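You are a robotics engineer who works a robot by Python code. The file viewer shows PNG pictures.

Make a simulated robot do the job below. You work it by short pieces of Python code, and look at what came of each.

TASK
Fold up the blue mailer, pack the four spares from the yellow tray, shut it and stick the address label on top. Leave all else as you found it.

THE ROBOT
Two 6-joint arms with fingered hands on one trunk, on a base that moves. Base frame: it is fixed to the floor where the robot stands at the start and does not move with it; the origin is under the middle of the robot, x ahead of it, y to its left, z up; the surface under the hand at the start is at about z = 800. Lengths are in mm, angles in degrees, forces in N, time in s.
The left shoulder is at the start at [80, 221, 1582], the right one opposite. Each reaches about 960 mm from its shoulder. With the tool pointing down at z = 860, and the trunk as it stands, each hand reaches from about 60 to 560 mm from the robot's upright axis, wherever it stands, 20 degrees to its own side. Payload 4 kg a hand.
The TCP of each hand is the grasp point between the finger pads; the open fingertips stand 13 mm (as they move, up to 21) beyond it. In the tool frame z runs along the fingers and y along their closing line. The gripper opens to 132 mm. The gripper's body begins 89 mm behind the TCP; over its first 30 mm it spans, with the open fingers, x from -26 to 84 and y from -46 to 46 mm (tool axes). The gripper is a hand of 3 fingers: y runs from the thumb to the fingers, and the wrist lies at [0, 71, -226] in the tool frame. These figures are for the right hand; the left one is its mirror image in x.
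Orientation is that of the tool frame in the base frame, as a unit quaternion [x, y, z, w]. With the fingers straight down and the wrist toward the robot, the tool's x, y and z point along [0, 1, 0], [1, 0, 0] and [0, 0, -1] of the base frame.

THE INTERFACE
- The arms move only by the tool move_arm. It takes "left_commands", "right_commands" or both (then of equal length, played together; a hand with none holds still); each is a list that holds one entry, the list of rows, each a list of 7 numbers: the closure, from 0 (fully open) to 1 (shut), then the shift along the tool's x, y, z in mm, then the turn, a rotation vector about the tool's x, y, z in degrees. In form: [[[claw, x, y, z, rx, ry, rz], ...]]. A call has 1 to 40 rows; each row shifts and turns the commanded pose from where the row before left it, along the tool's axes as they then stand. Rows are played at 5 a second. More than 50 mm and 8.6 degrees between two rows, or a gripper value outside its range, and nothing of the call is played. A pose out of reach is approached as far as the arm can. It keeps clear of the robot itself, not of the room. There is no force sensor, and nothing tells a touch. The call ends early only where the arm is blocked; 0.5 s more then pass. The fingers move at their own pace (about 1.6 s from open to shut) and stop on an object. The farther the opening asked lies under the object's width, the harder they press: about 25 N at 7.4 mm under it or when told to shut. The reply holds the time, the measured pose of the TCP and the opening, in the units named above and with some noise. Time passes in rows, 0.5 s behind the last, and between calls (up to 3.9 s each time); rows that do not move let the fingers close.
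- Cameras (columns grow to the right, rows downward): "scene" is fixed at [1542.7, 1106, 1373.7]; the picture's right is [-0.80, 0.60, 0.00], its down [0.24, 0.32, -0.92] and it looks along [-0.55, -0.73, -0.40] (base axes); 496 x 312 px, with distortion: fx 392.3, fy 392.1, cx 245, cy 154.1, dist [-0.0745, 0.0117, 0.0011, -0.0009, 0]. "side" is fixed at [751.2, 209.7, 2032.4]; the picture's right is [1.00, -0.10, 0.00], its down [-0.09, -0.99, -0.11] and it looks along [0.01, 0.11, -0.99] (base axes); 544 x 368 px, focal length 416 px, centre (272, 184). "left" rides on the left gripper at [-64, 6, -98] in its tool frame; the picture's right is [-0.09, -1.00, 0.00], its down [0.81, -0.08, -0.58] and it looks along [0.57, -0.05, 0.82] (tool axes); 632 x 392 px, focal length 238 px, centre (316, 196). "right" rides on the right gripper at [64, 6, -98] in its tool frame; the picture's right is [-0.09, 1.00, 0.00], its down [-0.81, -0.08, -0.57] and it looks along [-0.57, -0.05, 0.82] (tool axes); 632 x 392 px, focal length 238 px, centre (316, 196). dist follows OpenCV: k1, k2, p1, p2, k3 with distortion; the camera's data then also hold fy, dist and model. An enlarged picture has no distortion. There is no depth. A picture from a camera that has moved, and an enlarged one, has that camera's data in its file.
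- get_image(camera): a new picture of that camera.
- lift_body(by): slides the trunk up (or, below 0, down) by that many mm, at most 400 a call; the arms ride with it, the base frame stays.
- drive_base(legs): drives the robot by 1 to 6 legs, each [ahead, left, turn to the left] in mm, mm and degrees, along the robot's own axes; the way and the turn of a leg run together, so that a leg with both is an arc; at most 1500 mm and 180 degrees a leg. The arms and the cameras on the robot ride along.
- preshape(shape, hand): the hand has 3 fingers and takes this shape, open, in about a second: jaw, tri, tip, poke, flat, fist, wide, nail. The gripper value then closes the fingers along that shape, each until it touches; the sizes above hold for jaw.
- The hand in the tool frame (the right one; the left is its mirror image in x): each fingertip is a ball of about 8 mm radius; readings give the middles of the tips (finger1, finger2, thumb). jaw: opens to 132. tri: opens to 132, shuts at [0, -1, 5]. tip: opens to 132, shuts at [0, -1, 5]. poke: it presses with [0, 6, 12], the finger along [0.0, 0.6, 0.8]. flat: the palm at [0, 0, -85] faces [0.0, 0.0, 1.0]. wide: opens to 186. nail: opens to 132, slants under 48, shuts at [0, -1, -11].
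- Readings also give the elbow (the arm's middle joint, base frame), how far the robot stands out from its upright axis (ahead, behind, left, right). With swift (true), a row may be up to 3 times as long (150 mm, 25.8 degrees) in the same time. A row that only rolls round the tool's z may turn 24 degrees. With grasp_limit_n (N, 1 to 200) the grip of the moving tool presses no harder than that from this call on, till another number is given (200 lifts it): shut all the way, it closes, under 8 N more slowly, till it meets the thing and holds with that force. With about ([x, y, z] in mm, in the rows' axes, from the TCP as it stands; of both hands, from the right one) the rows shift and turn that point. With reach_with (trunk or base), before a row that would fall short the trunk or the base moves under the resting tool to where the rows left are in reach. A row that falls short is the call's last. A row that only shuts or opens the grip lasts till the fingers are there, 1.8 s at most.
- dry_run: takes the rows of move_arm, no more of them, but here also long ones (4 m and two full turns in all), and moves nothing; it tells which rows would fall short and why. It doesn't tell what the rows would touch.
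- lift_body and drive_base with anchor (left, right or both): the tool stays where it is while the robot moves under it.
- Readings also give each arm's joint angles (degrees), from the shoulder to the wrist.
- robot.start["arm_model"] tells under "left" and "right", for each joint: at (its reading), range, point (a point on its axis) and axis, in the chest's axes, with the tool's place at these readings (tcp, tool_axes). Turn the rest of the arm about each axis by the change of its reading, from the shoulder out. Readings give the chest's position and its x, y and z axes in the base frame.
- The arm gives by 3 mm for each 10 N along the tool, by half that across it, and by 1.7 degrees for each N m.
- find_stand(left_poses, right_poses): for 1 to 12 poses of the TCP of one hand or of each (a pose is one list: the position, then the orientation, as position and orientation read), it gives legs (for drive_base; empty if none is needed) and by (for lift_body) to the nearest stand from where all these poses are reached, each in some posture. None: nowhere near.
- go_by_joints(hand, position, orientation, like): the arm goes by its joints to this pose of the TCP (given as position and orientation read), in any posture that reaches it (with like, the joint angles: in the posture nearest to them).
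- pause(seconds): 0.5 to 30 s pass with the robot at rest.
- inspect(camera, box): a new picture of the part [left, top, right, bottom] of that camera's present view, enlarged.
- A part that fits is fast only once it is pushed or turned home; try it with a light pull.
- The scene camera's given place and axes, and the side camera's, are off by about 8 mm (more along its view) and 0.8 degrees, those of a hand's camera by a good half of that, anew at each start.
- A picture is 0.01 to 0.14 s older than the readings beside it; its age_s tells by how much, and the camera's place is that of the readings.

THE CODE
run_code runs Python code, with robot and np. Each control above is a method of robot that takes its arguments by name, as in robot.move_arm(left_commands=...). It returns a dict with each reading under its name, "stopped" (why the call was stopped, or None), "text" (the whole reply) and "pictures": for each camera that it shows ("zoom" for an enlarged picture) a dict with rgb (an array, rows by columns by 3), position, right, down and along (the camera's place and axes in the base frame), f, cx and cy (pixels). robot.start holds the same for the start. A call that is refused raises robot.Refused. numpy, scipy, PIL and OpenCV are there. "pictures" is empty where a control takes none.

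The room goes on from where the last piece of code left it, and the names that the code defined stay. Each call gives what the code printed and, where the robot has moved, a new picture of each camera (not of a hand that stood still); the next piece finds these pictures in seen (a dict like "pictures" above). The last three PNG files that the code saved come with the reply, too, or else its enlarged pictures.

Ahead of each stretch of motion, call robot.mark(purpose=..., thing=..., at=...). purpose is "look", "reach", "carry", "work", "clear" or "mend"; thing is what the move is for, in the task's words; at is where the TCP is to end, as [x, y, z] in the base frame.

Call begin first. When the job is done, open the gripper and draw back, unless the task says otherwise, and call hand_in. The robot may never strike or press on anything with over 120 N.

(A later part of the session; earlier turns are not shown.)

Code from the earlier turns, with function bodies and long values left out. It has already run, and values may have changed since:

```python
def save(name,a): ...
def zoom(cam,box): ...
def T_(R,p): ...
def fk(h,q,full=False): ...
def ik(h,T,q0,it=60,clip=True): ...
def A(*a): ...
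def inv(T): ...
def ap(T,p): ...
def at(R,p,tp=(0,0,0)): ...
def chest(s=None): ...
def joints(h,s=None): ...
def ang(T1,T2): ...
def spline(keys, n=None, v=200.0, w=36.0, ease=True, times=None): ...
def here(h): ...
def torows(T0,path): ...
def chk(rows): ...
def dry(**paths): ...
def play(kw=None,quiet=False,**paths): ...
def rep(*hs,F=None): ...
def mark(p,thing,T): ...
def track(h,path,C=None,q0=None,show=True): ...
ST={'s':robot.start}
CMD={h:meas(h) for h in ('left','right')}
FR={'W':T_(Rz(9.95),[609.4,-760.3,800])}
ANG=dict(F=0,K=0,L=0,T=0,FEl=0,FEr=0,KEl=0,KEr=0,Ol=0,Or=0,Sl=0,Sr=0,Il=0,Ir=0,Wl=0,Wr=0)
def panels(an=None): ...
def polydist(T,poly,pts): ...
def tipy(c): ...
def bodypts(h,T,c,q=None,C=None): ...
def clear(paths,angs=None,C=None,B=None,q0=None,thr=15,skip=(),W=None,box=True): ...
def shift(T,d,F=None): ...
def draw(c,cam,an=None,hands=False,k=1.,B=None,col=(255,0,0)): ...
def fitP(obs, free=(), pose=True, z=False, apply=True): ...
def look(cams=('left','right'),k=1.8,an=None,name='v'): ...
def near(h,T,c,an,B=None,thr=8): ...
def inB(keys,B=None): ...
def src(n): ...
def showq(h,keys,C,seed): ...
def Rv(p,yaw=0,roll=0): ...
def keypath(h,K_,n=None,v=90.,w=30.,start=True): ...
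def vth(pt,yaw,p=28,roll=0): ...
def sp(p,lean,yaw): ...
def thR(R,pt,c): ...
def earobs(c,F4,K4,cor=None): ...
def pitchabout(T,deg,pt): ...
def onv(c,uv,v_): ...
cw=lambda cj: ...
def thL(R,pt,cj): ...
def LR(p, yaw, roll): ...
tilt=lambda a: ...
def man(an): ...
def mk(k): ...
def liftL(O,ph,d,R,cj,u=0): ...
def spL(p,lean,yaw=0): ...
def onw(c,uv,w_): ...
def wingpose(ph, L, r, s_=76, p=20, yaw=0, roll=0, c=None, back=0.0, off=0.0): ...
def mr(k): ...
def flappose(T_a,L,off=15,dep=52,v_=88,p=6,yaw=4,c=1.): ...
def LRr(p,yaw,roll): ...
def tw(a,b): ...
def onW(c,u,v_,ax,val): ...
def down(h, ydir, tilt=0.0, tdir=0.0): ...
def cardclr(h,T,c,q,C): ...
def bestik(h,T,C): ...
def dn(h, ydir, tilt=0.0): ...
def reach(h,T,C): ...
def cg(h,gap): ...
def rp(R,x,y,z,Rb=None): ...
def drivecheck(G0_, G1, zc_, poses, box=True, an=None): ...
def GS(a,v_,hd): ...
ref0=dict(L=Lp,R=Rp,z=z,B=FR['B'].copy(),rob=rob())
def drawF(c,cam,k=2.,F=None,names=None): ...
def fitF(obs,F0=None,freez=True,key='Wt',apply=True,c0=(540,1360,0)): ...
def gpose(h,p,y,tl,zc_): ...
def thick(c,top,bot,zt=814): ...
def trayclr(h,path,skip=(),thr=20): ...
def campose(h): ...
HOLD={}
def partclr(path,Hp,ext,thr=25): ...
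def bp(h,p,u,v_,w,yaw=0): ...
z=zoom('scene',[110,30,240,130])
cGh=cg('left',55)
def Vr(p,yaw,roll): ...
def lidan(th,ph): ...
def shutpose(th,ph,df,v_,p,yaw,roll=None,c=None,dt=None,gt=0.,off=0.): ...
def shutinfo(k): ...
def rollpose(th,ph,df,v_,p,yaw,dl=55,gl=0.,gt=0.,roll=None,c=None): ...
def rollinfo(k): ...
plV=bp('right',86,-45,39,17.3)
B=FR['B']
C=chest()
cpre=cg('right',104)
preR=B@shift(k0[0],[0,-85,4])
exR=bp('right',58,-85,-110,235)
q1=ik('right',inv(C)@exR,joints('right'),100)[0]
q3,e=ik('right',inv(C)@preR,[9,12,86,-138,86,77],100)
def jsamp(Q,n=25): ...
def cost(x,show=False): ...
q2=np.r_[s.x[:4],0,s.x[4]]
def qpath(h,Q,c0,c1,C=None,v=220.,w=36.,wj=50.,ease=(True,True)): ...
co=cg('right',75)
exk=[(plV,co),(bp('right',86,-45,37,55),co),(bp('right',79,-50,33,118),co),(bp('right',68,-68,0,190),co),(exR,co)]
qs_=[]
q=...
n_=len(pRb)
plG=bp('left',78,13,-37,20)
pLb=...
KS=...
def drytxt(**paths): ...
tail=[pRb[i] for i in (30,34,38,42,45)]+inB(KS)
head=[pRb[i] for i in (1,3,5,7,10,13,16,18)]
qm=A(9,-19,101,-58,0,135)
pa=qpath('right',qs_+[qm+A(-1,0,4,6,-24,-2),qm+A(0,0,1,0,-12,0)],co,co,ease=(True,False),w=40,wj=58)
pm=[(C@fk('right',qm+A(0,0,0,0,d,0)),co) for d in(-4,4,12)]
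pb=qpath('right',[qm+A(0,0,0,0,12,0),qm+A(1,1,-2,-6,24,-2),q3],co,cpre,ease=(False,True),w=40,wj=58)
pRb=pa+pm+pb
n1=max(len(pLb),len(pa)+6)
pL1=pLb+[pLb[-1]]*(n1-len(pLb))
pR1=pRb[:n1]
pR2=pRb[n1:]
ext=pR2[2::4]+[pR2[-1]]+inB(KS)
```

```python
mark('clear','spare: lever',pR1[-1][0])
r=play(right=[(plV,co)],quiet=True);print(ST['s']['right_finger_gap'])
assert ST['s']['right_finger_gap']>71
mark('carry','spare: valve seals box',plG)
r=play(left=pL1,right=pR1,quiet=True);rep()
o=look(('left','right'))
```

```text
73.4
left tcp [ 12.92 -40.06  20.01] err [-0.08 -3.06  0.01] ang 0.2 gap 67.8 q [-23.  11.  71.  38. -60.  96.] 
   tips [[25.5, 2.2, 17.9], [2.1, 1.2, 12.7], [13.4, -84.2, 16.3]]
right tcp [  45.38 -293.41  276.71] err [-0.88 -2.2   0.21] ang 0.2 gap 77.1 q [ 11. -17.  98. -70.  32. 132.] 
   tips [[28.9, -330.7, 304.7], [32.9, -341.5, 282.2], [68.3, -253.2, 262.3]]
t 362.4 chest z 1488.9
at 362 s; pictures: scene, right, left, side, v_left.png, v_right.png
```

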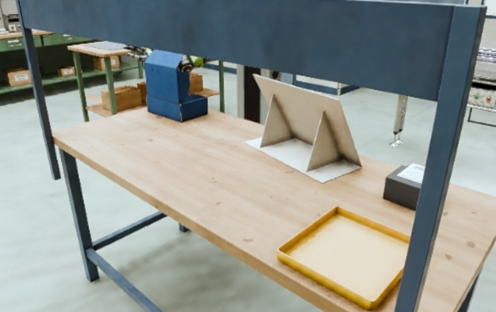

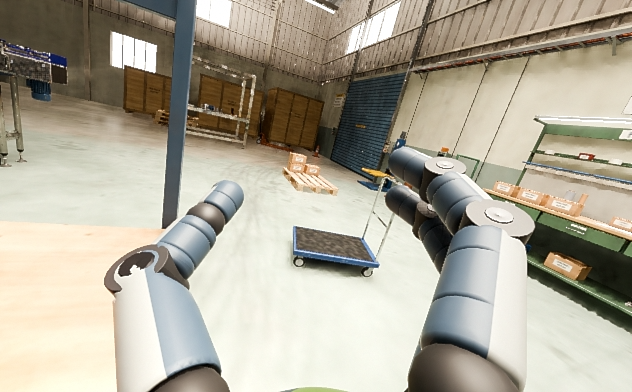

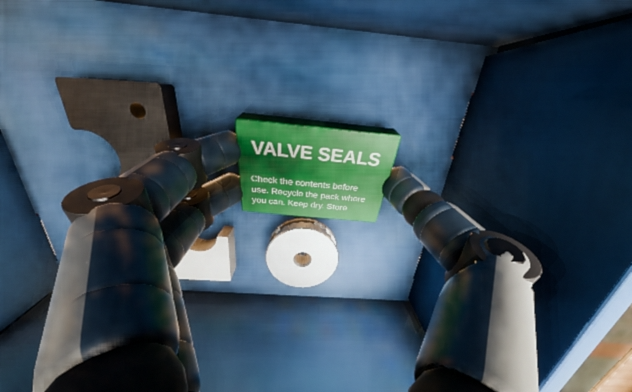

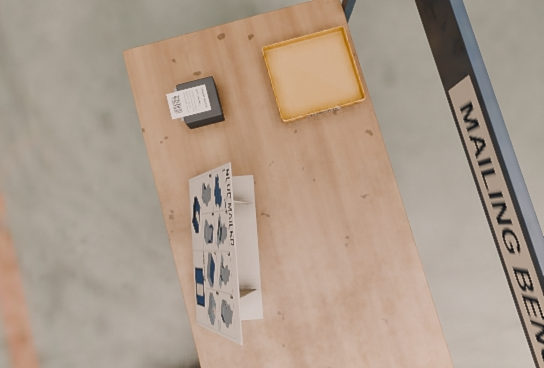

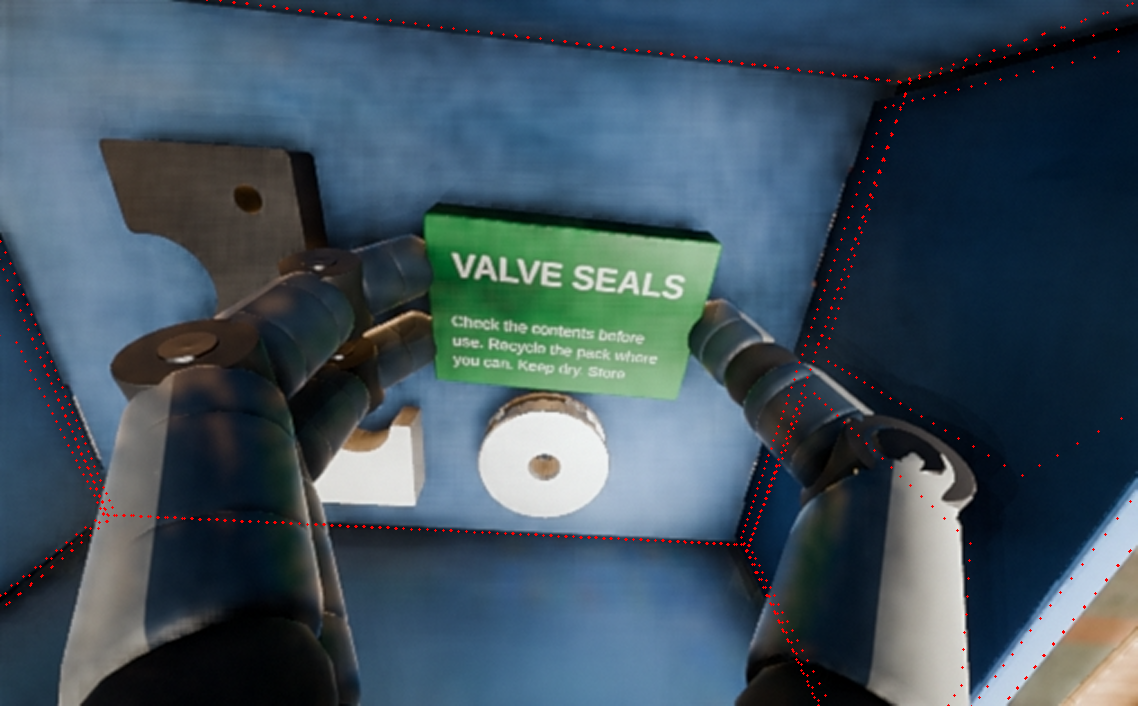

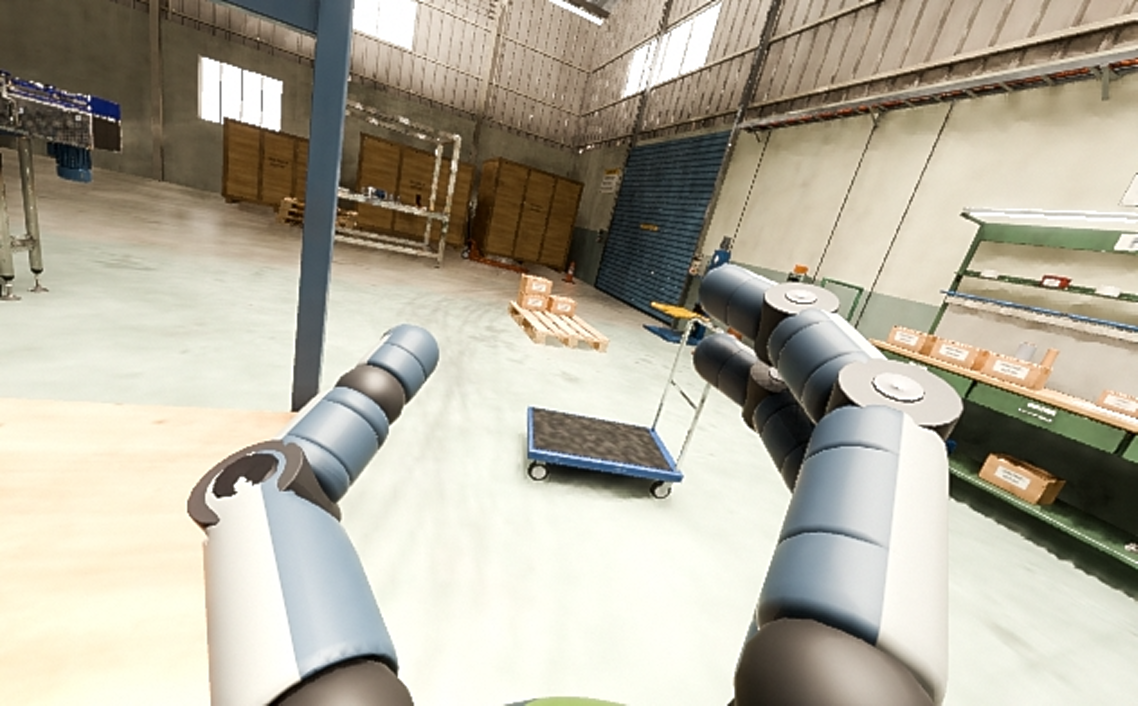

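```python
def vgrip(v_,w=64,p=20,u=.5,yaw=0): return at(Rv(p,yaw,0),[u,v_,w],[0,0,-12.5])
for v_ in (124,120,117,114,111):
    print(v_,[(c,near('left',vgrip(v_),c,{},thr=4)) for c in (0,.06)])
co=cg('left',81);cpre=cg('right',104)
preL=B@vgrip(150,66)
ex=[(shift(plG,[0,2.5,0],B),co),(bp('left',76,7,-33,55),co),(bp('left',70,-24,-26,118),co),(bp('left',62,-66,60,190,-12),co)]
qs_=[];q=joints('left')
for T,c in ex: q=ik('left',inv(C)@T,q,100)[0];qs_.append(q)
for T in (B@T_(Rv(48,48,0),[-55,200,170]),B@vgrip(205,100,28,-8,12),preL):
    q,e=ik('left',inv(C)@T,q,100,clip=False);qs_.append(q);print(q.round(),e)
print(ik('left',inv(C)@B@vgrip(116),q,100,clip=False))
pL=qpath('left',qs_,co,co);n_=len(pL);pL=[(T,co*(1-np.clip((i-8)/8,0,1))) for i,(T,c) in enumerate(pL)];pL[-1]=(preL,0.)
pR=spline([here('right'),(preR,cpre)],n=len(pL))
print(len(pL),chk(torows(CMD['left'],pL)),chk(torows(CMD['right'],pR)))
clear(dict(left=pL,right=pR),thr=40,skip=('B',))
print([ap(inv(B),p[0][:3,3]).round().tolist() for p in pL[::2]])
```

```text
124 [(0, ['F-f2 2', 'FEl-f2 2', 'Ol-f2 2']), (0.06, ['F-f2 -4', 'K-th -1', 'FEl-f2 -4', 'KEl-th -1', 'Ol-f2 -3', 'Sl-f2 -0', 'Il-f2 3'])]
120 [(0, ['F-f2 -0', 'K-th 3', 'FEl-f2 -0', 'KEl-th 3', 'Ol-f2 -1', 'Sl-f2 3']), (0.06, ['F-f2 -6', 'K-th -3', 'FEl-f2 -6', 'KEl-th -3', 'Ol-f2 -6', 'Sl-f2 -2', 'Il-f2 1'])]
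117 [(0, ['F-f2 -2', 'K-th 1', 'FEl-f2 -2', 'KEl-th 1', 'Ol-f2 -2', 'Sl-f2 0']), (0.06, ['F-f2 -7', 'K-th -5', 'FEl-f2 -7', 'KEl-th -5', 'Ol-f2 -7', 'Sl-f2 -4', 'Il-f2 -1'])]
114 [(0, ['F-f2 -4', 'K-th -1', 'FEl-f2 -4', 'KEl-th -1', 'Ol-f2 -5', 'Sl-f2 -1', 'Il-f2 3']), (0.06, ['F-f2 -10', 'K-th -6', 'FEl-f2 -10', 'KEl-th -6', 'Ol-f2 -9', 'Sl-f2 -6', 'Il-f2 -3'])]
111 [(0, ['F-f2 -5', 'K-th -3', 'FEl-f2 -5', 'KEl-th -3', 'Ol-f2 -6', 'Sl-f2 -4', 'Il-f2 0']), (0.06, ['F-f2 -10', 'K-th -8', 'FEl-f2 -8', 'KEl-th -8', 'Ol-f2 -9', 'Sl-f2 -7', 'Il-f2 -5'])]
[ 11. -23. 121.   2. -42. 232.] 0.04398869882425798
[ 27.   1.  76.  73. -59. 158.] 0.002588136634838619
[ 21.  12.  51.  85. -65. 143.] 0.006520063118228625
(array([ 16.5 ,   9.76,  53.15,  86.9 , -61.19, 143.98]), np.float64(0.008947376098714864))
41 (np.float64(43.05849608953658), np.float64(7.052474960242103)) (np.float64(3.271772942812024), np.float64(3.1697300690818504))
left n 41 max err 218.2 qmin [-25. -21.  50.   5. -84.  83.] qmax [ 27.  12. 123.  85. -49. 172.] end [ 21.  12.  50.  85. -65. 143.] maxstep 10
right n 41 max err 0.0 qmin [  11.  -17.   77. -137.   32.   71.] qmax [ 25.  18.  97. -70.  90. 130.] end [  16.   18.   79. -137.   90.   71.] maxstep 3
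  near: l fing-F 21@40; l tip-F 19@40; l fing-FEl 21@40; l tip-FEl 19@40; l fing-FEr 19@0; l tip-FEr 33@1; l fing-Il 26@40; l tip-Il 24@40; l fing-Ir 12@0; l tip-Ir 25@0; l fing-K 27@40; l tip-K 24@40; l fing-KEl 27@40; l tip-KEl 24@40; l fing-KEr 18@0; l tip-KEr 29@0; l cam-L 12@0; l fing-L 36@40; l tip-L 34@40; l fing-Ol 19@40; l tip-Ol 17@40; l fing-Or 18@0; l tip-Or 31@0; l fing-Sl 21@40; l tip-Sl 21@40; l fing-Sr 13@0; l tip-Sr 29@2; l arm-T 30@0; l cam-T 33@4; l wrist-T 25@0; l fing-Wl 37@40; l tip-Wl 35@40; l body-Wr 38@0; l fing-Wr 33@2; l cam-table 17@40; l fing-table 23@0; l tip-table 18@0; r tip-T 39@40
[[11.0, -36.0, 32.0], [-9.0, -32.0, 92.0], [-44.0, 1.0, 155.0], [-70.0, 68.0, 185.0], [-85.0, 104.0, 165.0], [-98.0, 127.0, 152.0], [-110.0, 142.0, 143.0], [-119.0, 152.0, 137.0], [-125.0, 157.0, 133.0], [-126.0, 160.0, 131.0], [-122.0, 160.0, 132.0], [-113.0, 161.0, 135.0], [-99.0, 163.0, 141.0], [-82.0, 169.0, 151.0], [-63.0, 182.0, 164.0], [-55.0, 210.0, 149.0], [-49.0, 203.0, 119.0], [-35.0, 196.0, 105.0], [-14.0, 194.0, 98.0], [1.0, 168.0, 76.0], [0.0, 138.0, 62.0]]
at 362 s; pictures: none, as the robot has not moved
```

```python
def stop(v_,p,yaw,roll=0,off=0.,w=68,c=.29):
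    a=ap(panels()['K'][0],[82+w,v_,-9.1-off]);return at(Rv(p,yaw,roll),a,[0,-75,4])
for args in ((72,45,-30,0),(72,40,-34,0),(78,42,-32,0),(72,42,-36,8),(62,42,-40,8),(62,40,-44,10)):
    T=stop(*args);q,e=ik('left',inv(C)@B@T,[16,10,53,87,-61,144],100,clip=False);n=T[:3,:3].T@A(-1,0,0)
    print(args,q.round(),'e%.0f r%.0f'%(e,reach('left',B@T,C)),'nail %.1f'%(5*abs(n[0])-2.1*n[1]+10.5*n[2]),near('left',T,.29,{},thr=16),near('left',T,.29,dict(L=50),thr=12))
```

```text
(72, 45, -30, 0) [  9.  23.  52.  60. -73. 139.] e0 r678 nail 3.7 ['K-th -1', 'L-th -1', 'FEl-f2tip 8', 'KEl-th 16', 'Ol-f2tip 3', 'Sl-f2tip 5', 'Il-f2tip 9', 'Wl-th 1'] ['K-th -1', 'L-th -1', 'FEl-f2tip 8', 'Ol-f2tip 3', 'Sl-f2tip 5', 'Il-f2tip 9', 'Wl-th 9']
(72, 40, -34, 0) [ 10.  31.  35.  64. -76. 132.] e0 r707 nail 4.6 ['K-thtip -1', 'L-th 1', 'KEl-th 15', 'Ol-f2tip 13', 'Sl-f2tip 14', 'Wl-th 5'] ['K-thtip -1', 'L-th 1', 'Wl-th 10']
(78, 42, -32, 0) [ 10.  27.  43.  62. -75. 135.] e0 r695 nail 4.1 ['K-thtip -1', 'L-th -0', 'KEl-th 11', 'Ol-f2tip 14', 'Sl-th 14', 'Il-th 14', 'Wl-th 2'] ['K-thtip -1', 'L-th -0', 'KEl-th 11', 'Wl-th 7']
(72, 42, -36, 8) [ 11.  41.  15.  67. -77. 114.] e3 r724 nail 5.5 ['K-thtip -1', 'L-th 1', 'KEl-th 15', 'Wl-th 6'] ['K-thtip -1', 'L-th 1', 'Wl-th 11']
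(62, 42, -40, 8) [  9.  43.  13.  65. -78. 113.] e18 r734 nail 6.2 ['K-thtip -1', 'L-th 2', 'Wl-th 10'] ['K-thtip -1', 'L-th 2']
(62, 40, -44, 10) [  9.  43.  13.  63. -83. 111.] e37 r758 nail 7.1 ['K-thtip -1', 'L-th 4', 'Wl-th 15'] ['K-thtip -1', 'L-th 4']
at 362 s; pictures: none, as the robot has not moved
```

```python
def stop(v_,p,yaw,gap,w=64,off=0.):
    cj=1-gap/132;a=ap(panels()['K'][0],[82+w,v_,-9.1-off]);return at(Rv(p,yaw,0),a,[0,-tipy(cj)-1,4.2]),cw(cj)
pan=panels();out=[]
for v_ in (70,78,86):
  for gap in (85,100,115,130):
    for p in (34,42,50):
      for yaw in (-28,-34,-40,-46):
        T,c=stop(v_,p,yaw,gap);r_=reach('left',B@T,C)
        if r_>706: continue
        P,N=bodypts('left',T,c);d1=min((polydist(*pan[k_],P[:,:3])-P[:,3]-1).min() for k_ in('L','Wl','Ol','Sl'))
        if d1>3.5: out.append((v_,gap,p,yaw,round(r_),round(d1,1)))
print(out)
```

```text
[(70, 115, 50, -40, 696, np.float64(4.1)), (78, 100, 50, -40, 701, np.float64(6.5)), (78, 115, 50, -40, 697, np.float64(4.1)), (86, 85, 50, -40, 705, np.float64(7.8)), (86, 100, 50, -34, 686, np.float64(6.0)), (86, 100, 50, -40, 702, np.float64(6.5)), (86, 115, 50, -40, 698, np.float64(4.1))]
at 362 s; pictures: none, as the robot has not moved
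```

```python
ST_,cS=stop(78,50,-40,100);q,e=ik('left',inv(C)@B@ST_,[10,30,40,62,-75,135],100,clip=False);n=ST_[:3,:3].T@A(-1,0,0)
print(q.round(),e,'nail %.1f'%(5*abs(n[0])-2.1*n[1]+10.5*n[2]),ST_[:3,3],near('left',ST_,cS,{},thr=20))
preL=B@shift(ST_,[12,22,14])
ex=[(shift(plG,[0,2.5,0],B),co),(bp('left',76,7,-33,55),co),(bp('left',70,-24,-26,118),co),(bp('left',68,-62,60,185,10),co),
    (bp('left',82,-35,205,165,28),cS),(B@T_(Rv(58,-42,0),[55,205,118]),cS),(preL,cS)]
pL=spline([(shift(plG,[0,2.5,0],B),co)]+ex[1:],v=200,w=34)
pR=spline([here('right'),(preR,cpre)],n=len(pL))
print(len(pL),chk(torows(CMD['left'],pL)),chk(torows(CMD['right'],pR)))
clear(dict(left=pL,right=pR),thr=36,skip=('B',))
print(drytxt(left=pL+[(B@ST_,cS)],right=pR+[pR[-1]]))
```

```text
[  7.  31.  39.  57. -75. 129.] 0.009425377548009333 nail 5.2 [ 51.53 117.99  66.54] ['K-thtip -1', 'L-th 6', 'FEl-f2tip 16', 'KEl-f2tip 17', 'Ol-f2tip 10', 'Sl-f2tip 14', 'Il-f2tip 16', 'Wl-th 17']
20 (np.float64(47.93369451908226), np.float64(6.55326750765795)) (np.float64(7.013255862562083), np.float64(6.79452039560613))
left n 20 max err 0.0 qmin [-25. -11.  37.  27. -91.  96.] qmax [ 14.  34. 121.  56. -62. 131.] end [ 10.  34.  37.  56. -77. 128.] maxstep 11
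right n 20 max err 0.0 qmin [  11.  -16.   77. -137.   34.   71.] qmax [ 25.  18.  97. -70.  90. 129.] end [  16.   18.   79. -137.   90.   71.] maxstep 6
  near: l fing-FEr 21@0; l tip-FEr 34@1; l fing-Il 21@18; l tip-Il 18@18; l fing-Ir 14@0; l tip-Ir 27@0; l fing-K 13@19; l tip-K 9@18; l fing-KEl 14@18; l tip-KEl 11@18; l fing-KEr 19@0; l tip-KEr 30@0; l cam-L 12@0; l fing-L 12@18; l tip-L 9@18; l fing-Ol 18@18; l tip-Ol 16@18; l fing-Or 20@0; l tip-Or 33@0; l fing-Sl 21@18; l tip-Sl 18@18; l fing-Sr 14@0; l tip-Sr 34@2; l arm-T 30@0; l cam-T 33@4; l wrist-T 25@0; l fing-Wl 12@18; l tip-Wl 9@18; l fing-Wr 33@1; l fing-table 25@0; l tip-table 20@0
every row is in reach
at 362 s; pictures: scene, side
```

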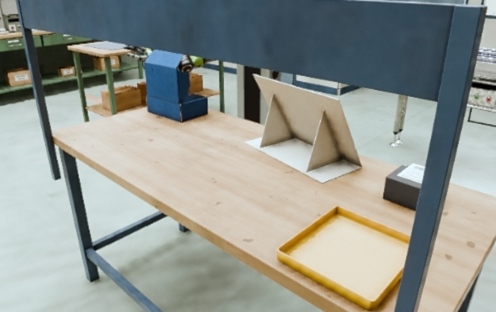

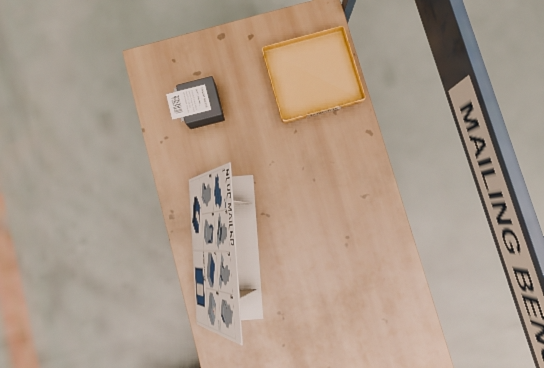

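```python
ex[5]=(B@T_(Rv(58,-42,0),[62,212,120]),cS)
pL=spline(ex,n=23)
pR=spline([here('right'),(preR,cpre)],n=len(pL))
clear(dict(left=pL,right=pR),thr=16,skip=('B',));t_=drytxt(left=pL,right=pR);print(t_);assert 'every row' in t_
mark('clear','spare: valve seals box',ex[3][0])
r=play(left=[ex[0]],kw=dict(grasp_limit_n=200),quiet=True);print(ST['s']['left_finger_gap']);assert ST['s']['left_finger_gap']>77
mark('reach','blue mailer: back wall and lid',B@ST_)
r=play(left=pL,right=pR,kw=dict(grasp_limit_n=200),quiet=True);rep()
o=look(('left','right'))
z=zoom('scene',[110,30,240,130]);save('v_scene.png',draw(z,'scene',k=2,B=ref0['B']))
```

```text
left n 23 max err 0.0 qmin [-25. -11.  37.  27. -92.  96.] qmax [ 15.  34. 121.  56. -62. 130.] end [ 10.  34.  37.  56. -77. 128.] maxstep 10
right n 23 max err 0.0 qmin [  11.  -16.   77. -137.   33.   71.] qmax [ 25.  18.  97. -70.  90. 130.] end [  16.   18.   79. -137.   90.   71.] maxstep 5
  near: l fing-Ir 14@0; l fing-K 13@22; l tip-K 10@22; l fing-KEl 16@21; l tip-KEl 13@21; l cam-L 12@0; l fing-L 13@22; l tip-L 10@22; l fing-Sr 14@0; l fing-Wl 14@21; l tip-Wl 11@21
every row is in reach
74.6
Traceback (most recent call last):
  File "code231", line 6, in <module>
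    r=play(left=[ex[0]],kw=dict(grasp_limit_n=200),quiet=True);print(ST['s']['left_finger_gap']);assert ST['s']['left_finger_gap']>77
                                                                                                        ^^^^^^^^^^^^^^^^^^^^^^^^^^^^^
AssertionError
at 363 s; pictures: scene, left, side
```

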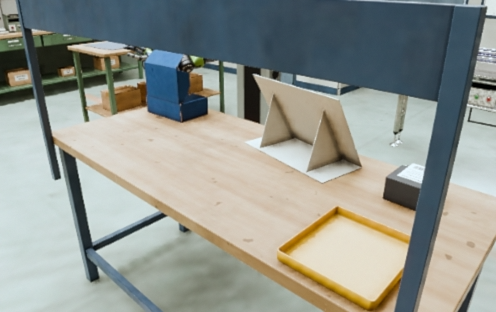

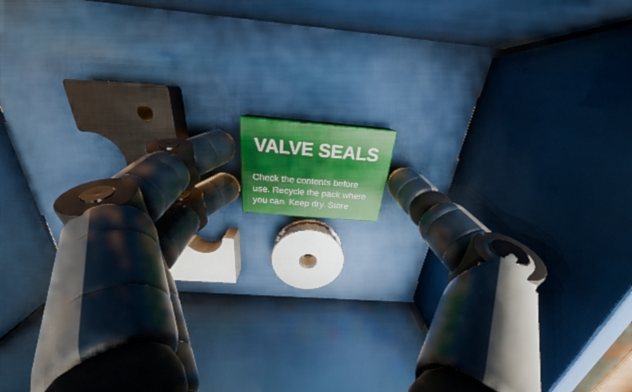

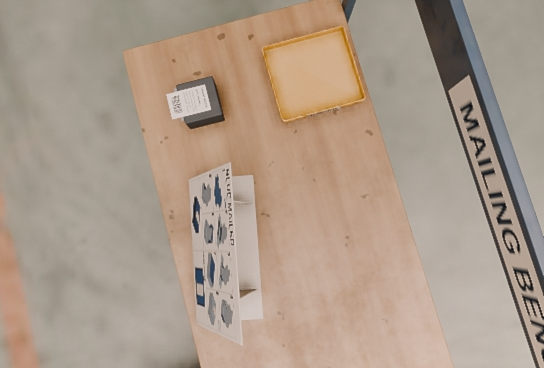

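```python
packed=seen['left']
mark('reach','blue mailer: back wall and lid',B@ST_)
r=play(left=pL,right=pR,kw=dict(grasp_limit_n=200),quiet=True);rep()
o=look(('left','right'))
z=zoom('scene',[110,30,240,130]);save('v_scene.png',draw(z,'scene',k=2,B=ref0['B']))
```

```text
left tcp [ 64.19 138.48  78.21] err [ 0.66 -1.52 -2.33] ang 0.1 gap 101.0 q [  9.  32.  40.  56. -77. 130.] 
   tips [[23.1, 179.7, 67.3], [12.4, 166.2, 81.2], [106.3, 98.6, 74.3]]
right tcp [  81.42 -171.69  246.71] err [ 0.97 -0.9   0.48] ang 0.3 gap 102.6 q [  17.   18.   80. -137.   91.   70.] 
   tips [[50.4, -153.9, 296.3], [72.8, -155.2, 304.0], [101.8, -179.5, 189.7]]
t 369.1 chest z 1488.7
at 369 s; pictures: scene, right, left, side, v_left.png, v_right.png, v_scene.png
```

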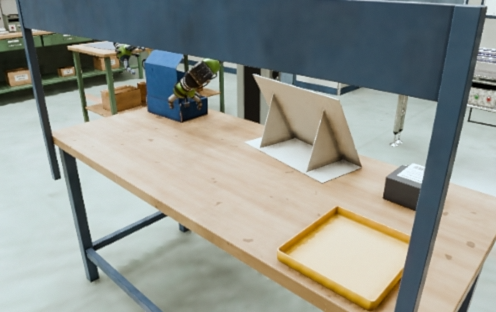

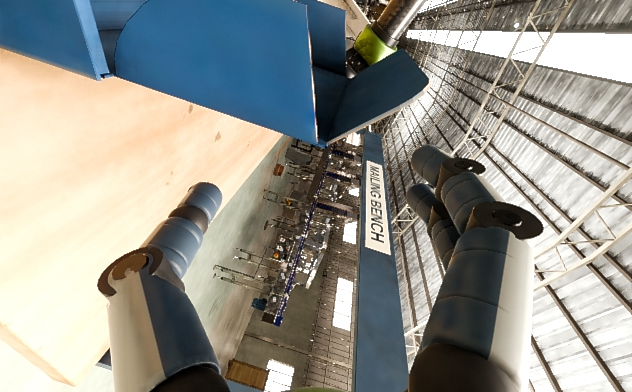

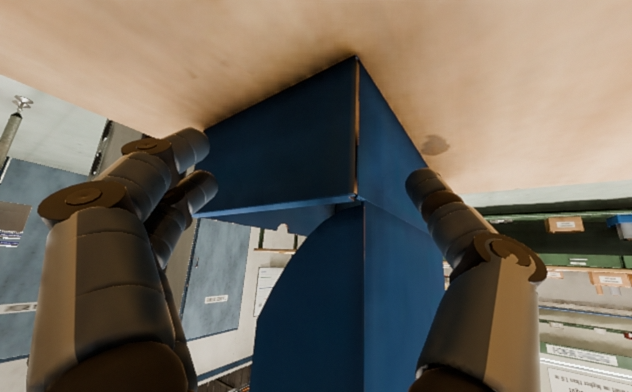

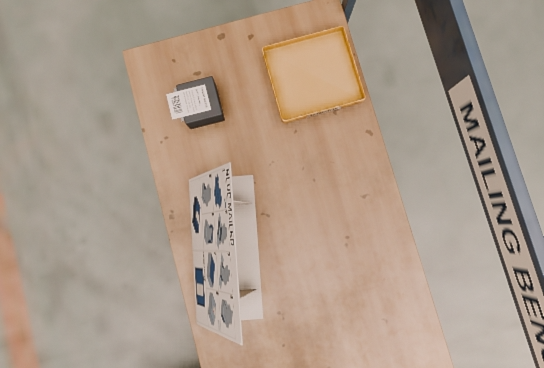

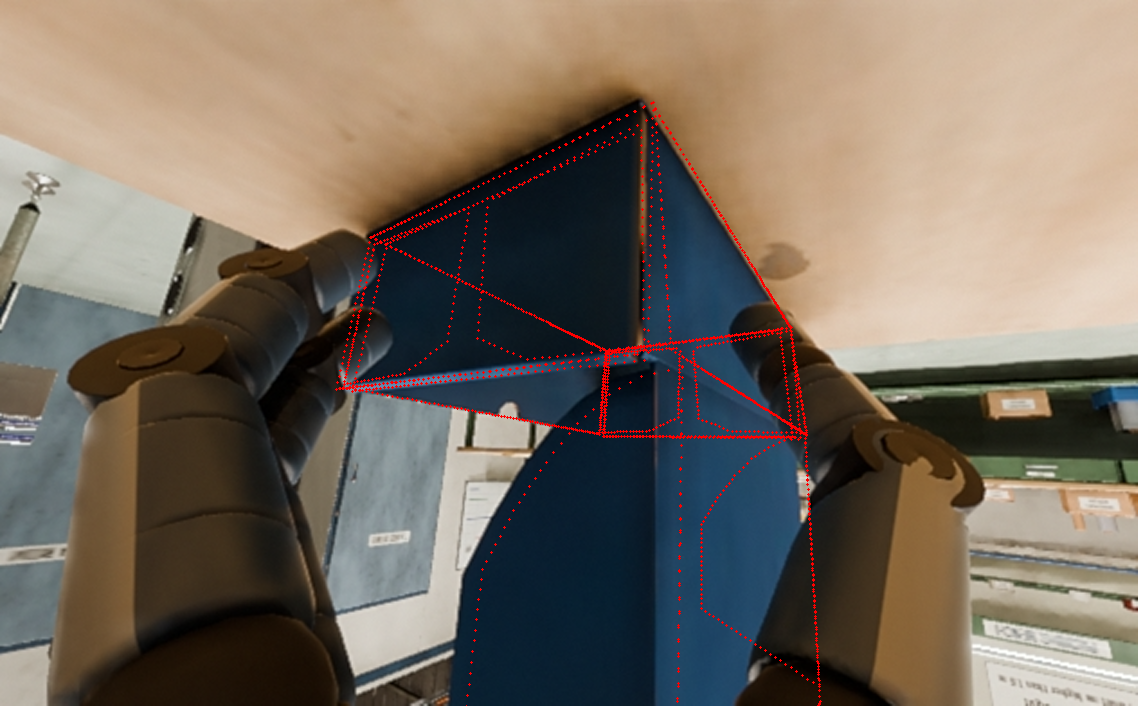

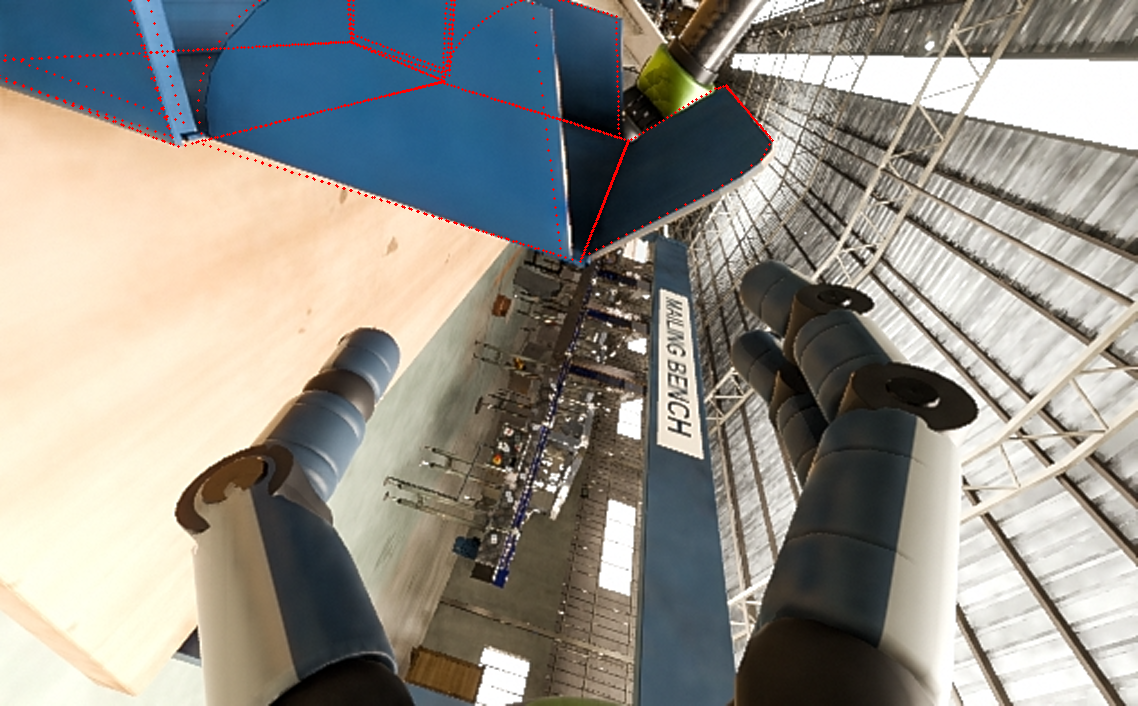

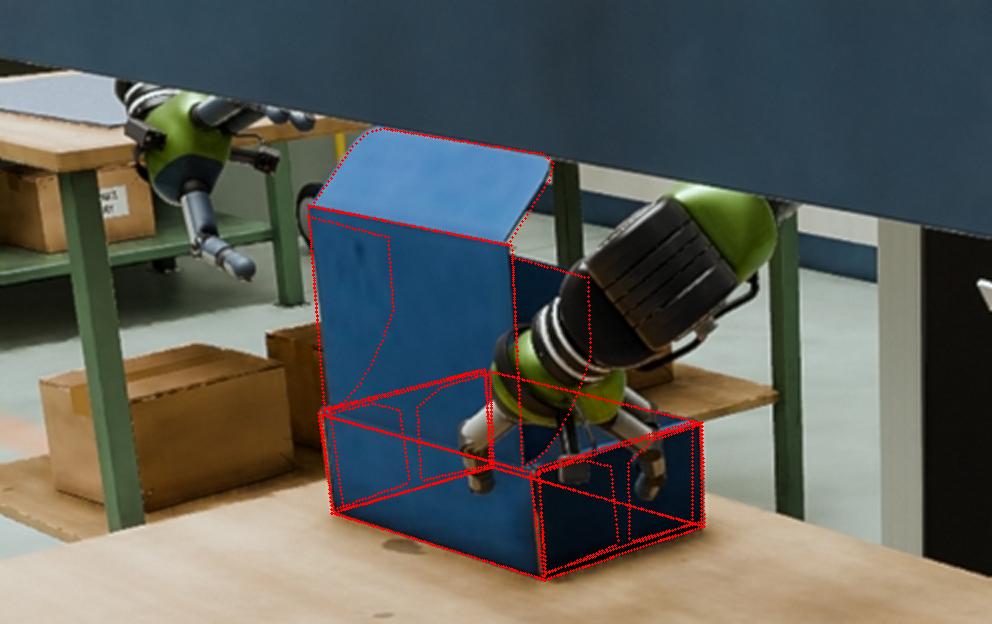

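```python
Lp,Rp=o['left'],o['right'];k=1.8
obs=[(Lp,'left',(642/k,99/k),'B',(83,124.5)),(Lp,'left',(654/k,362/k),'L',(164,114)),(Lp,'left',(645/k,351/k),'K',(164,122)),(Lp,'left',(654/k,700/k),'L',(225,114)),
(Rp,'right',(580/k,263/k),'L',(324,-114)),(Rp,'right',(178/k,145/k),'K',(164,-122)),(Rp,'right',(208/k,137/k),'L',(164,-114)),(Rp,'right',(726/k,86/k),'T',(401,88)),(Rp,'right',(772/k,140/k),'T',(401,-88)),(Rp,'right',(627/k,140/k),'L',(324,114))]
fitP([x for i,x in enumerate(obs) if i!=3],free=('K','L','T'),apply=False)
zz=zoom('left',[300,150,420,240]);save('a.png',draw(zz,'left',k=1.8));zK=zz
zz=zoom('right',[60,30,160,100]);save('b.png',draw(zz,'right',k=1.8));zK2=zz
```

```text
fitP d [-0.9  1.5  0.9  0. ] {'K': 88.6, 'L': 1.3, 'T': 47.9} res [0.3 2.1 0.6 0.7 2.8 2.  1.  1.9 2.2]
box in W [160.26 190.88   0.79] yaw 4.7
at 369 s; pictures: a.png, b.png
```

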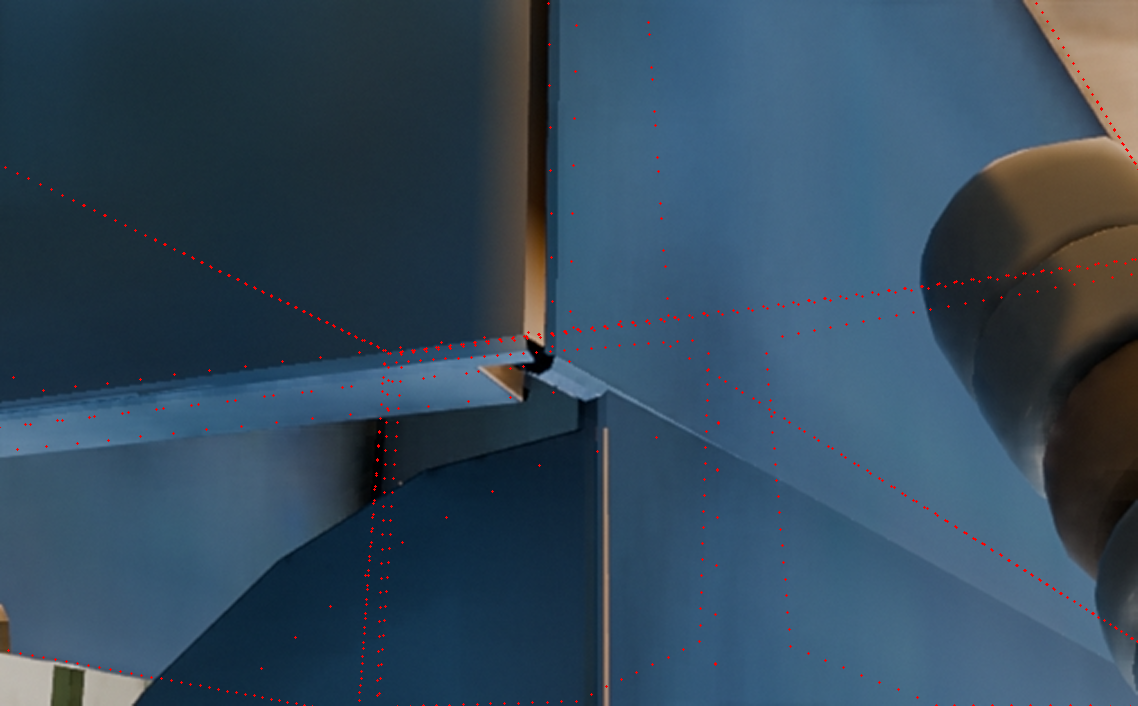

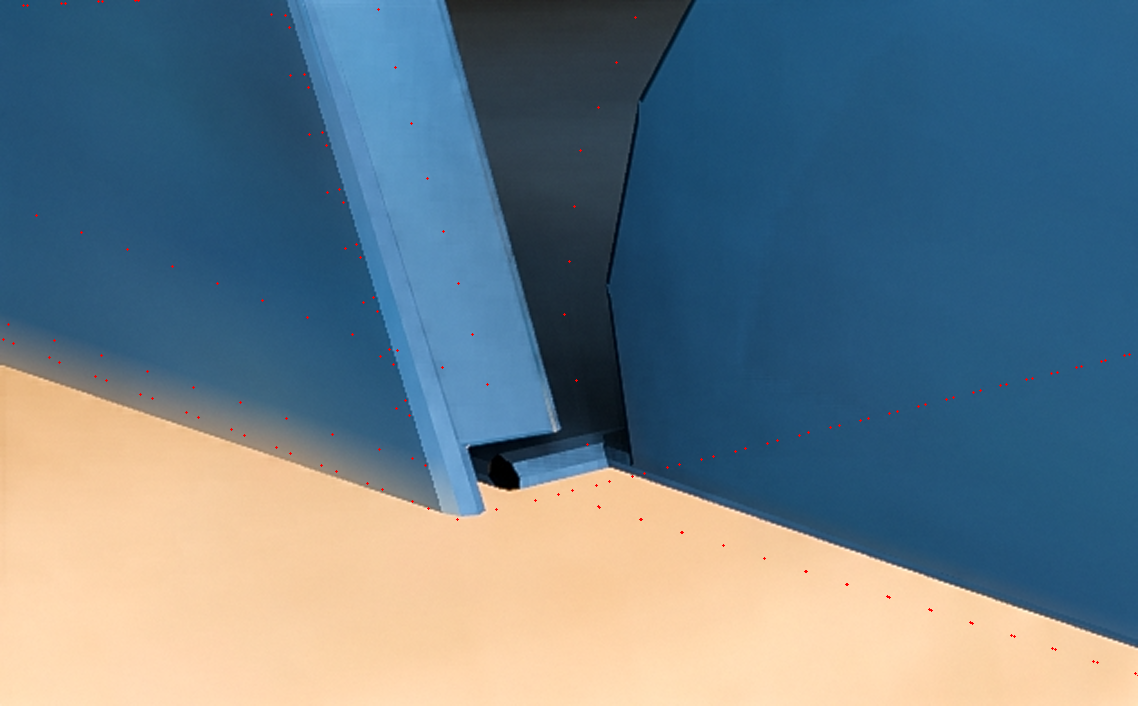

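```python
obs=[(Lp,'left',(642/k,99/k),'B',(83,124.5)),(zK,'left',(526/k,336/k),'Ol',(82.5,208,-.8)),(zK,'left',(558/k,355/k),'K',(164,122,-.8)),(zK,'left',(607/k,393/k),'L',(164,114,-.8)),
(zK2,'right',(442/k,512/k),'Or',(82.5,-208,-.8)),(zK2,'right',(517/k,489/k),'K',(164,-122,-.8)),(zK2,'right',(610/k,467/k),'L',(164,-114,-.8)),
(Rp,'right',(580/k,263/k),'L',(324,-114)),(Rp,'right',(726/k,86/k),'T',(401,88)),(Rp,'right',(772/k,140/k),'T',(401,-88)),(Rp,'right',(627/k,140/k),'L',(324,114))]
fitP(obs,free=('K','L','T','Ol','Or'),apply=False,z=True)
fitP(obs,free=('K','L','T','Ol','Or'),apply=True);B=FR['B']
zz=zoom('left',[170,100,370,260]);save('a.png',draw(zz,'left',k=1.8));zF=zz
save('b.png',draw(Rp,'right',k=1.8));save('c.png',draw(packed,'left',k=1.8))
```

```text
fitP d [0.4 2.7 0.8 0.3] {'K': 89.9, 'L': -0.4, 'T': 48.4, 'Ol': 88.8, 'Or': 87.7} res [1.2 1.1 0.5 1.2 0.6 0.6 0.7 0.7 0.8 1.8 2.3]
box in W [161.52 192.22   1.13] yaw 4.6
fitP d [ 0.4  2.6  0.9 -0. ] {'K': 89.8, 'L': -0.3, 'T': 48.1, 'Ol': 89.1, 'Or': 87.8} res [1.3 0.9 0.8 1.4 0.7 0.8 0.8 0.4 0.8 2.  2.2]
box in W [161.49 192.13   0.79] yaw 4.6
at 369 s; pictures: a.png, b.png, c.png
```

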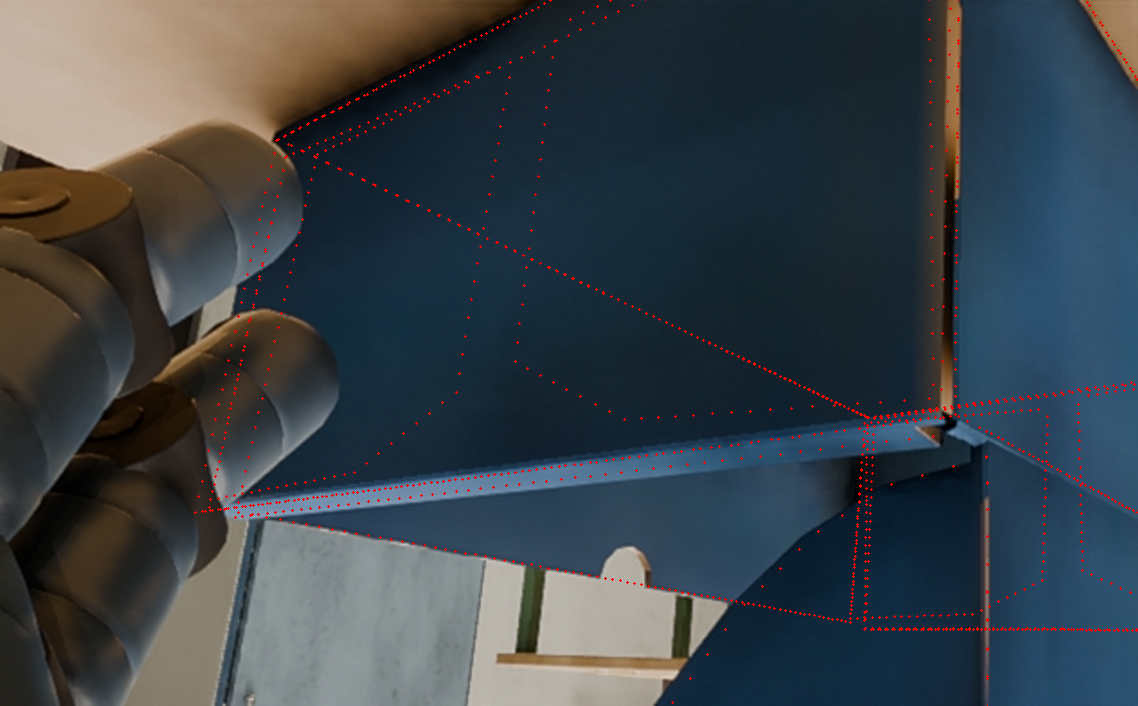

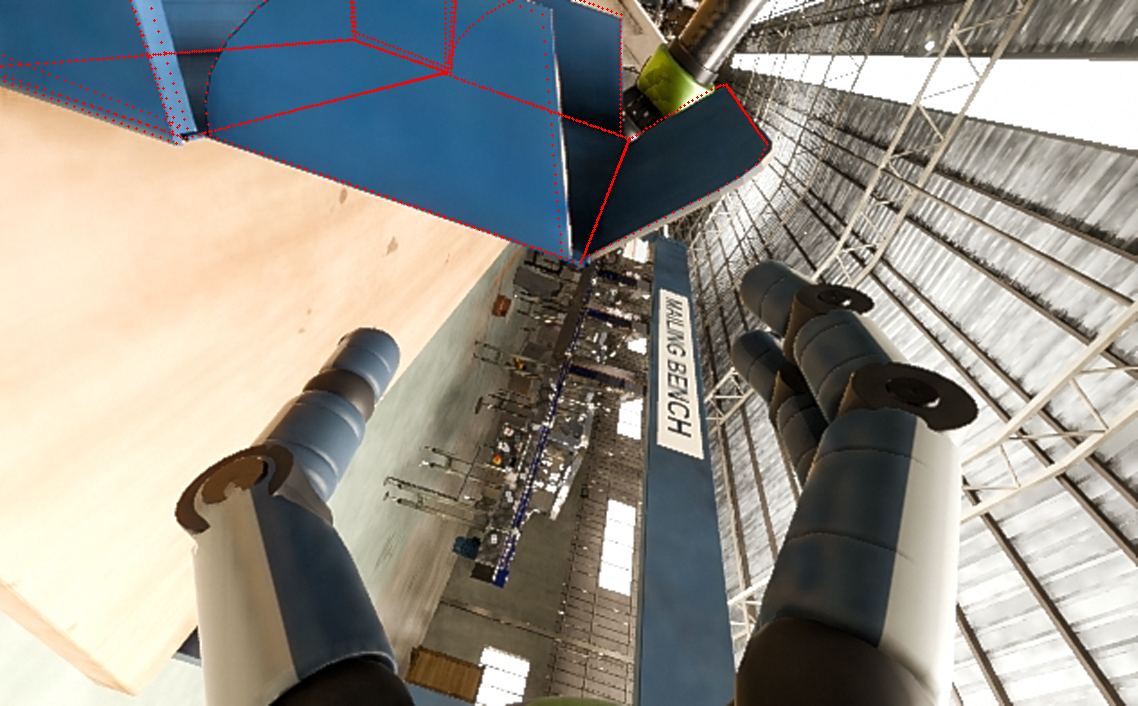

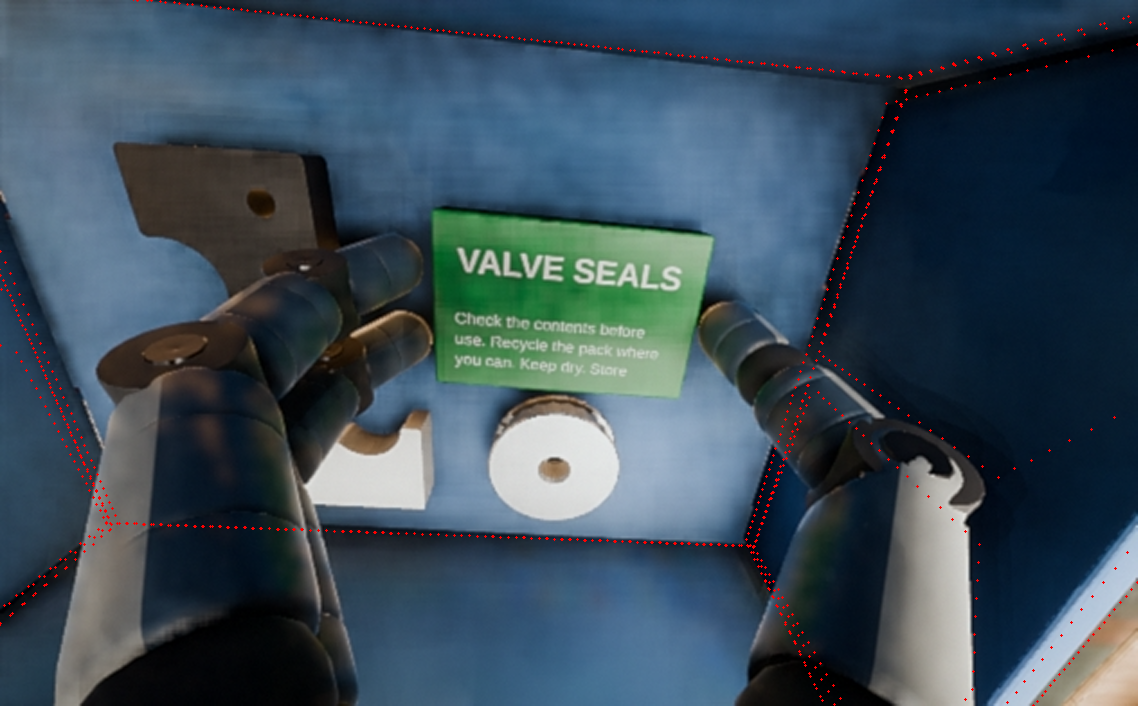

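```python
ANG.update(F=89.5,K=90,L=0,T=48)
vv=-64
KS=[shutpose(0,48,54,vv,12,6,dt=45,gt=5),shutpose(10,49,54,vv,12,6,dt=45,gt=4),shutpose(22,51,54,vv,13,7,dt=45,gt=3),shutpose(36,57,53.5,vv,14,8,dt=46,gt=2),shutpose(46,70,52,vv,15,9,dt=48,gt=1),shutpose(51,88,50,vv,16,10,dt=50),shutpose(55,104,48.5,vv,16,10,dt=52),shutpose(58,110,48,vv,16,10,dt=53),shutpose(62,110,48,vv,16,10,dt=53),shutpose(67,108,48,vv,16,10,dt=53)]
for k_ in KS: shutinfo(k_)
showq('right',inB(KS),C,joints('right'))
ST_,cS=stop(78,50,-40,100,off=0.);print(near('left',ST_,cS,{},thr=12),reach('left',B@ST_,C))
k00=(shift(KS[0][0],[2,-8,5]),cg('right',86))
pRi=spline([here('right'),(B@shift(KS[0][0],[2,-45,5]),cg('right',96)),(B@k00[0],k00[1])],v=110)
pLi=spline([here('left'),(B@shift(ST_,[5,3,3]),cS),(B@ST_,cS)],n=len(pRi))
clear(dict(left=pLi,right=pRi),thr=14,skip=('B',));print(len(pRi))
```

```text
L0 T48 tcp [ 77. -80. 244.] roll -67 c 0.36 n [ 0.9  -0.43  0.09] nail 4.5 thumb d45 g5 tip [ 25. 294.] ['L-th 3', 'T-f1tip -0', 'Wr-th 3']
L10 T49 tcp [ 48. -80. 241.] roll -58 c 0.36 n [ 0.89 -0.44  0.13] nail 4.8 thumb d45 g4 tip [-12. 279.] ['L-th 3', 'T-f1tip -0', 'Wr-th 3']
L22 T51 tcp [ 15. -80. 229.] roll -45 c 0.37 n [ 0.87 -0.46  0.18] nail 5.3 thumb d45 g3 tip [-52. 253.] ['L-thtip 2', 'T-f1tip -0', 'Wr-th 4']
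L36 T57 tcp [-19. -78. 206.] roll -29 c 0.38 n [ 0.82 -0.52  0.25] nail 5.6 thumb d46 g2 tip [-89. 207.] ['L-thtip 1', 'T-f1tip -0', 'Wr-th 5']
L46 T70 tcp [-37. -76. 180.] roll -14 c 0.42 n [ 0.72 -0.63  0.3 ] nail 5.4 thumb d48 g1 tip [-102.  159.] ['L-thtip 0', 'T-f1tip -0', 'Wr-th 6']
L51 T88 tcp [-40. -73. 162.] roll -3 c 0.49 n [ 0.56 -0.77  0.31] nail 4.4 thumb d50 g0 tip [-93. 125.] ['L-thtip -1', 'T-f1tip -0', 'Wr-th 9']
L55 T104 tcp [-40. -70. 149.] roll 6 c 0.56 n [ 0.4  -0.88  0.25] nail 2.8 thumb d52 g-0 tip [-77. 102.] ['L-thtip -1', 'T-f1tip -0']
L58 T110 tcp [-40. -69. 141.] roll 11 c 0.58 n [ 0.34 -0.92  0.22] nail 2.1 thumb d53 g0 tip [-70.  91.] ['L-thtip -1', 'T-f1tip -0']
L62 T110 tcp [-44. -68. 132.] roll 15 c 0.59 n [ 0.34 -0.92  0.2 ] nail 1.9 thumb d53 g-0 tip [-70.  81.] ['L-thtip -1', 'T-f1tip -0']
L67 T108 tcp [-49. -67. 121.] roll 20 c 0.58 n [ 0.37 -0.91  0.19] nail 1.9 thumb d53 g-0 tip [-72.  68.] ['F-f1 7', 'L-thtip -1', 'T-f1tip -0']
    r [   5.   15.   85. -141.   83.   79.] e0 elbow [ 207. -236. -353.]
    r [   6.    8.   92. -139.   78.   71.] e0 elbow [ 168. -233. -365.]
    r [   6.    1.   98. -137.   69.   60.] e0 elbow [ 120. -228. -374.]
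    r [   7.   -7.  100. -128.   58.   40.] e0 elbow [  71. -223. -377.]
    r [   7.  -10.   97. -115.   49.   15.] e0 elbow [  46. -219. -376.]
    r [   7.  -11.   93. -102.   46.   -6.] e0 elbow [  43. -219. -376.]
    r [  7. -10.  88. -90.  47. -24.] e0 elbow [  50. -220. -376.]
    r [  7.  -9.  85. -84.  49. -33.] e0 elbow [  55. -221. -376.]
    r [  7.  -9.  82. -79.  51. -42.] e0 elbow [  58. -221. -377.]
    r [  8.  -8.  78. -75.  54. -50.] e0 elbow [  62. -221. -377.]
['K-thtip -1', 'L-th 7', 'Ol-f2tip 11'] 694.908039428452
left n 6 max err 0.0 qmin [  8.  29.  39.  56. -77. 129.] qmax [  9.  33.  44.  56. -76. 131.] end [  8.  29.  44.  56. -76. 131.] maxstep 1
right n 6 max err 0.0 qmin [   6.   15.   81. -141.   84.   71.] qmax [  16.   17.   86. -137.   90.   79.] end [   6.   15.   86. -141.   84.   79.] maxstep 2
  near: l fing-K 2@5; l tip-K -1@5; l fing-L 7@5; l tip-L 11@4; l tip-Ol 11@5; r fing-L 6@5; r tip-L 7@5; r fing-T 6@5; r tip-T 5@5; r fing-Wr 6@5; r tip-Wr 9@3
6
at 369 s; pictures: none, as the robot has not moved
```

```python
ST_,cS=stop(78,50,-40,100,off=.5)
pLi=spline([here('left'),(B@shift(ST_,[5,3,3]),cS),(B@ST_,cS)],n=len(pRi))
mark('reach','blue mailer: lid',B@k00[0])
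r=play(left=pLi,right=pRi,quiet=True);rep()
pR,an_=keypath('right',KS[:4],v=70,w=22)
mark('work','blue mailer: shut the lid',B@KS[3][0])
r=play(right=pR,quiet=True);rep()
o=look(('left','right'),an=KS[3][2])
z=zoom('scene',[110,30,240,130]);save('v_scene.png',draw(z,'scene',an=KS[3][2],k=2,B=ref0['B']))
```

```text
left tcp [ 47.81 119.53  66.01] err [-0.33  1.54 -1.21] ang 0.0 gap 99.8 q [  8.  28.  46.  56. -76. 132.] 
   tips [[6.7, 160.7, 55.0], [-4.0, 147.2, 69.0], [91.5, 79.9, 62.4]]
right tcp [ 77.3  -86.24 249.61] err [-1.71  2.08  0.16] ang 0.2 gap 86.1 q [   6.   14.   87. -141.   85.   79.] 
   tips [[48.9, -68.5, 290.4], [71.0, -70.5, 299.2], [96.2, -94.2, 201.8]]
t 371.0 chest z 1488.7
left tcp [ 47.57 119.8   66.01] err [-0.57  1.81 -1.21] ang 0.0 gap 98.5 q [  8.  28.  45.  56. -76. 132.] 
   tips [[6.4, 161.0, 55.0], [-4.3, 147.5, 69.0], [91.2, 80.2, 62.4]]
right tcp [-18.86 -77.32 207.01] err [-0.06  1.05  1.44] ang 0.5 gap 82.8 q [   7.   -7.  101. -129.   58.   41.] 
   tips [[-66.1, -62.5, 219.5], [-54.4, -59.2, 240.0], [25.0, -86.5, 181.6]]
t 373.9 chest z 1489.7
at 374 s; pictures: scene, right, left, side, v_left.png, v_right.png, v_scene.png
```

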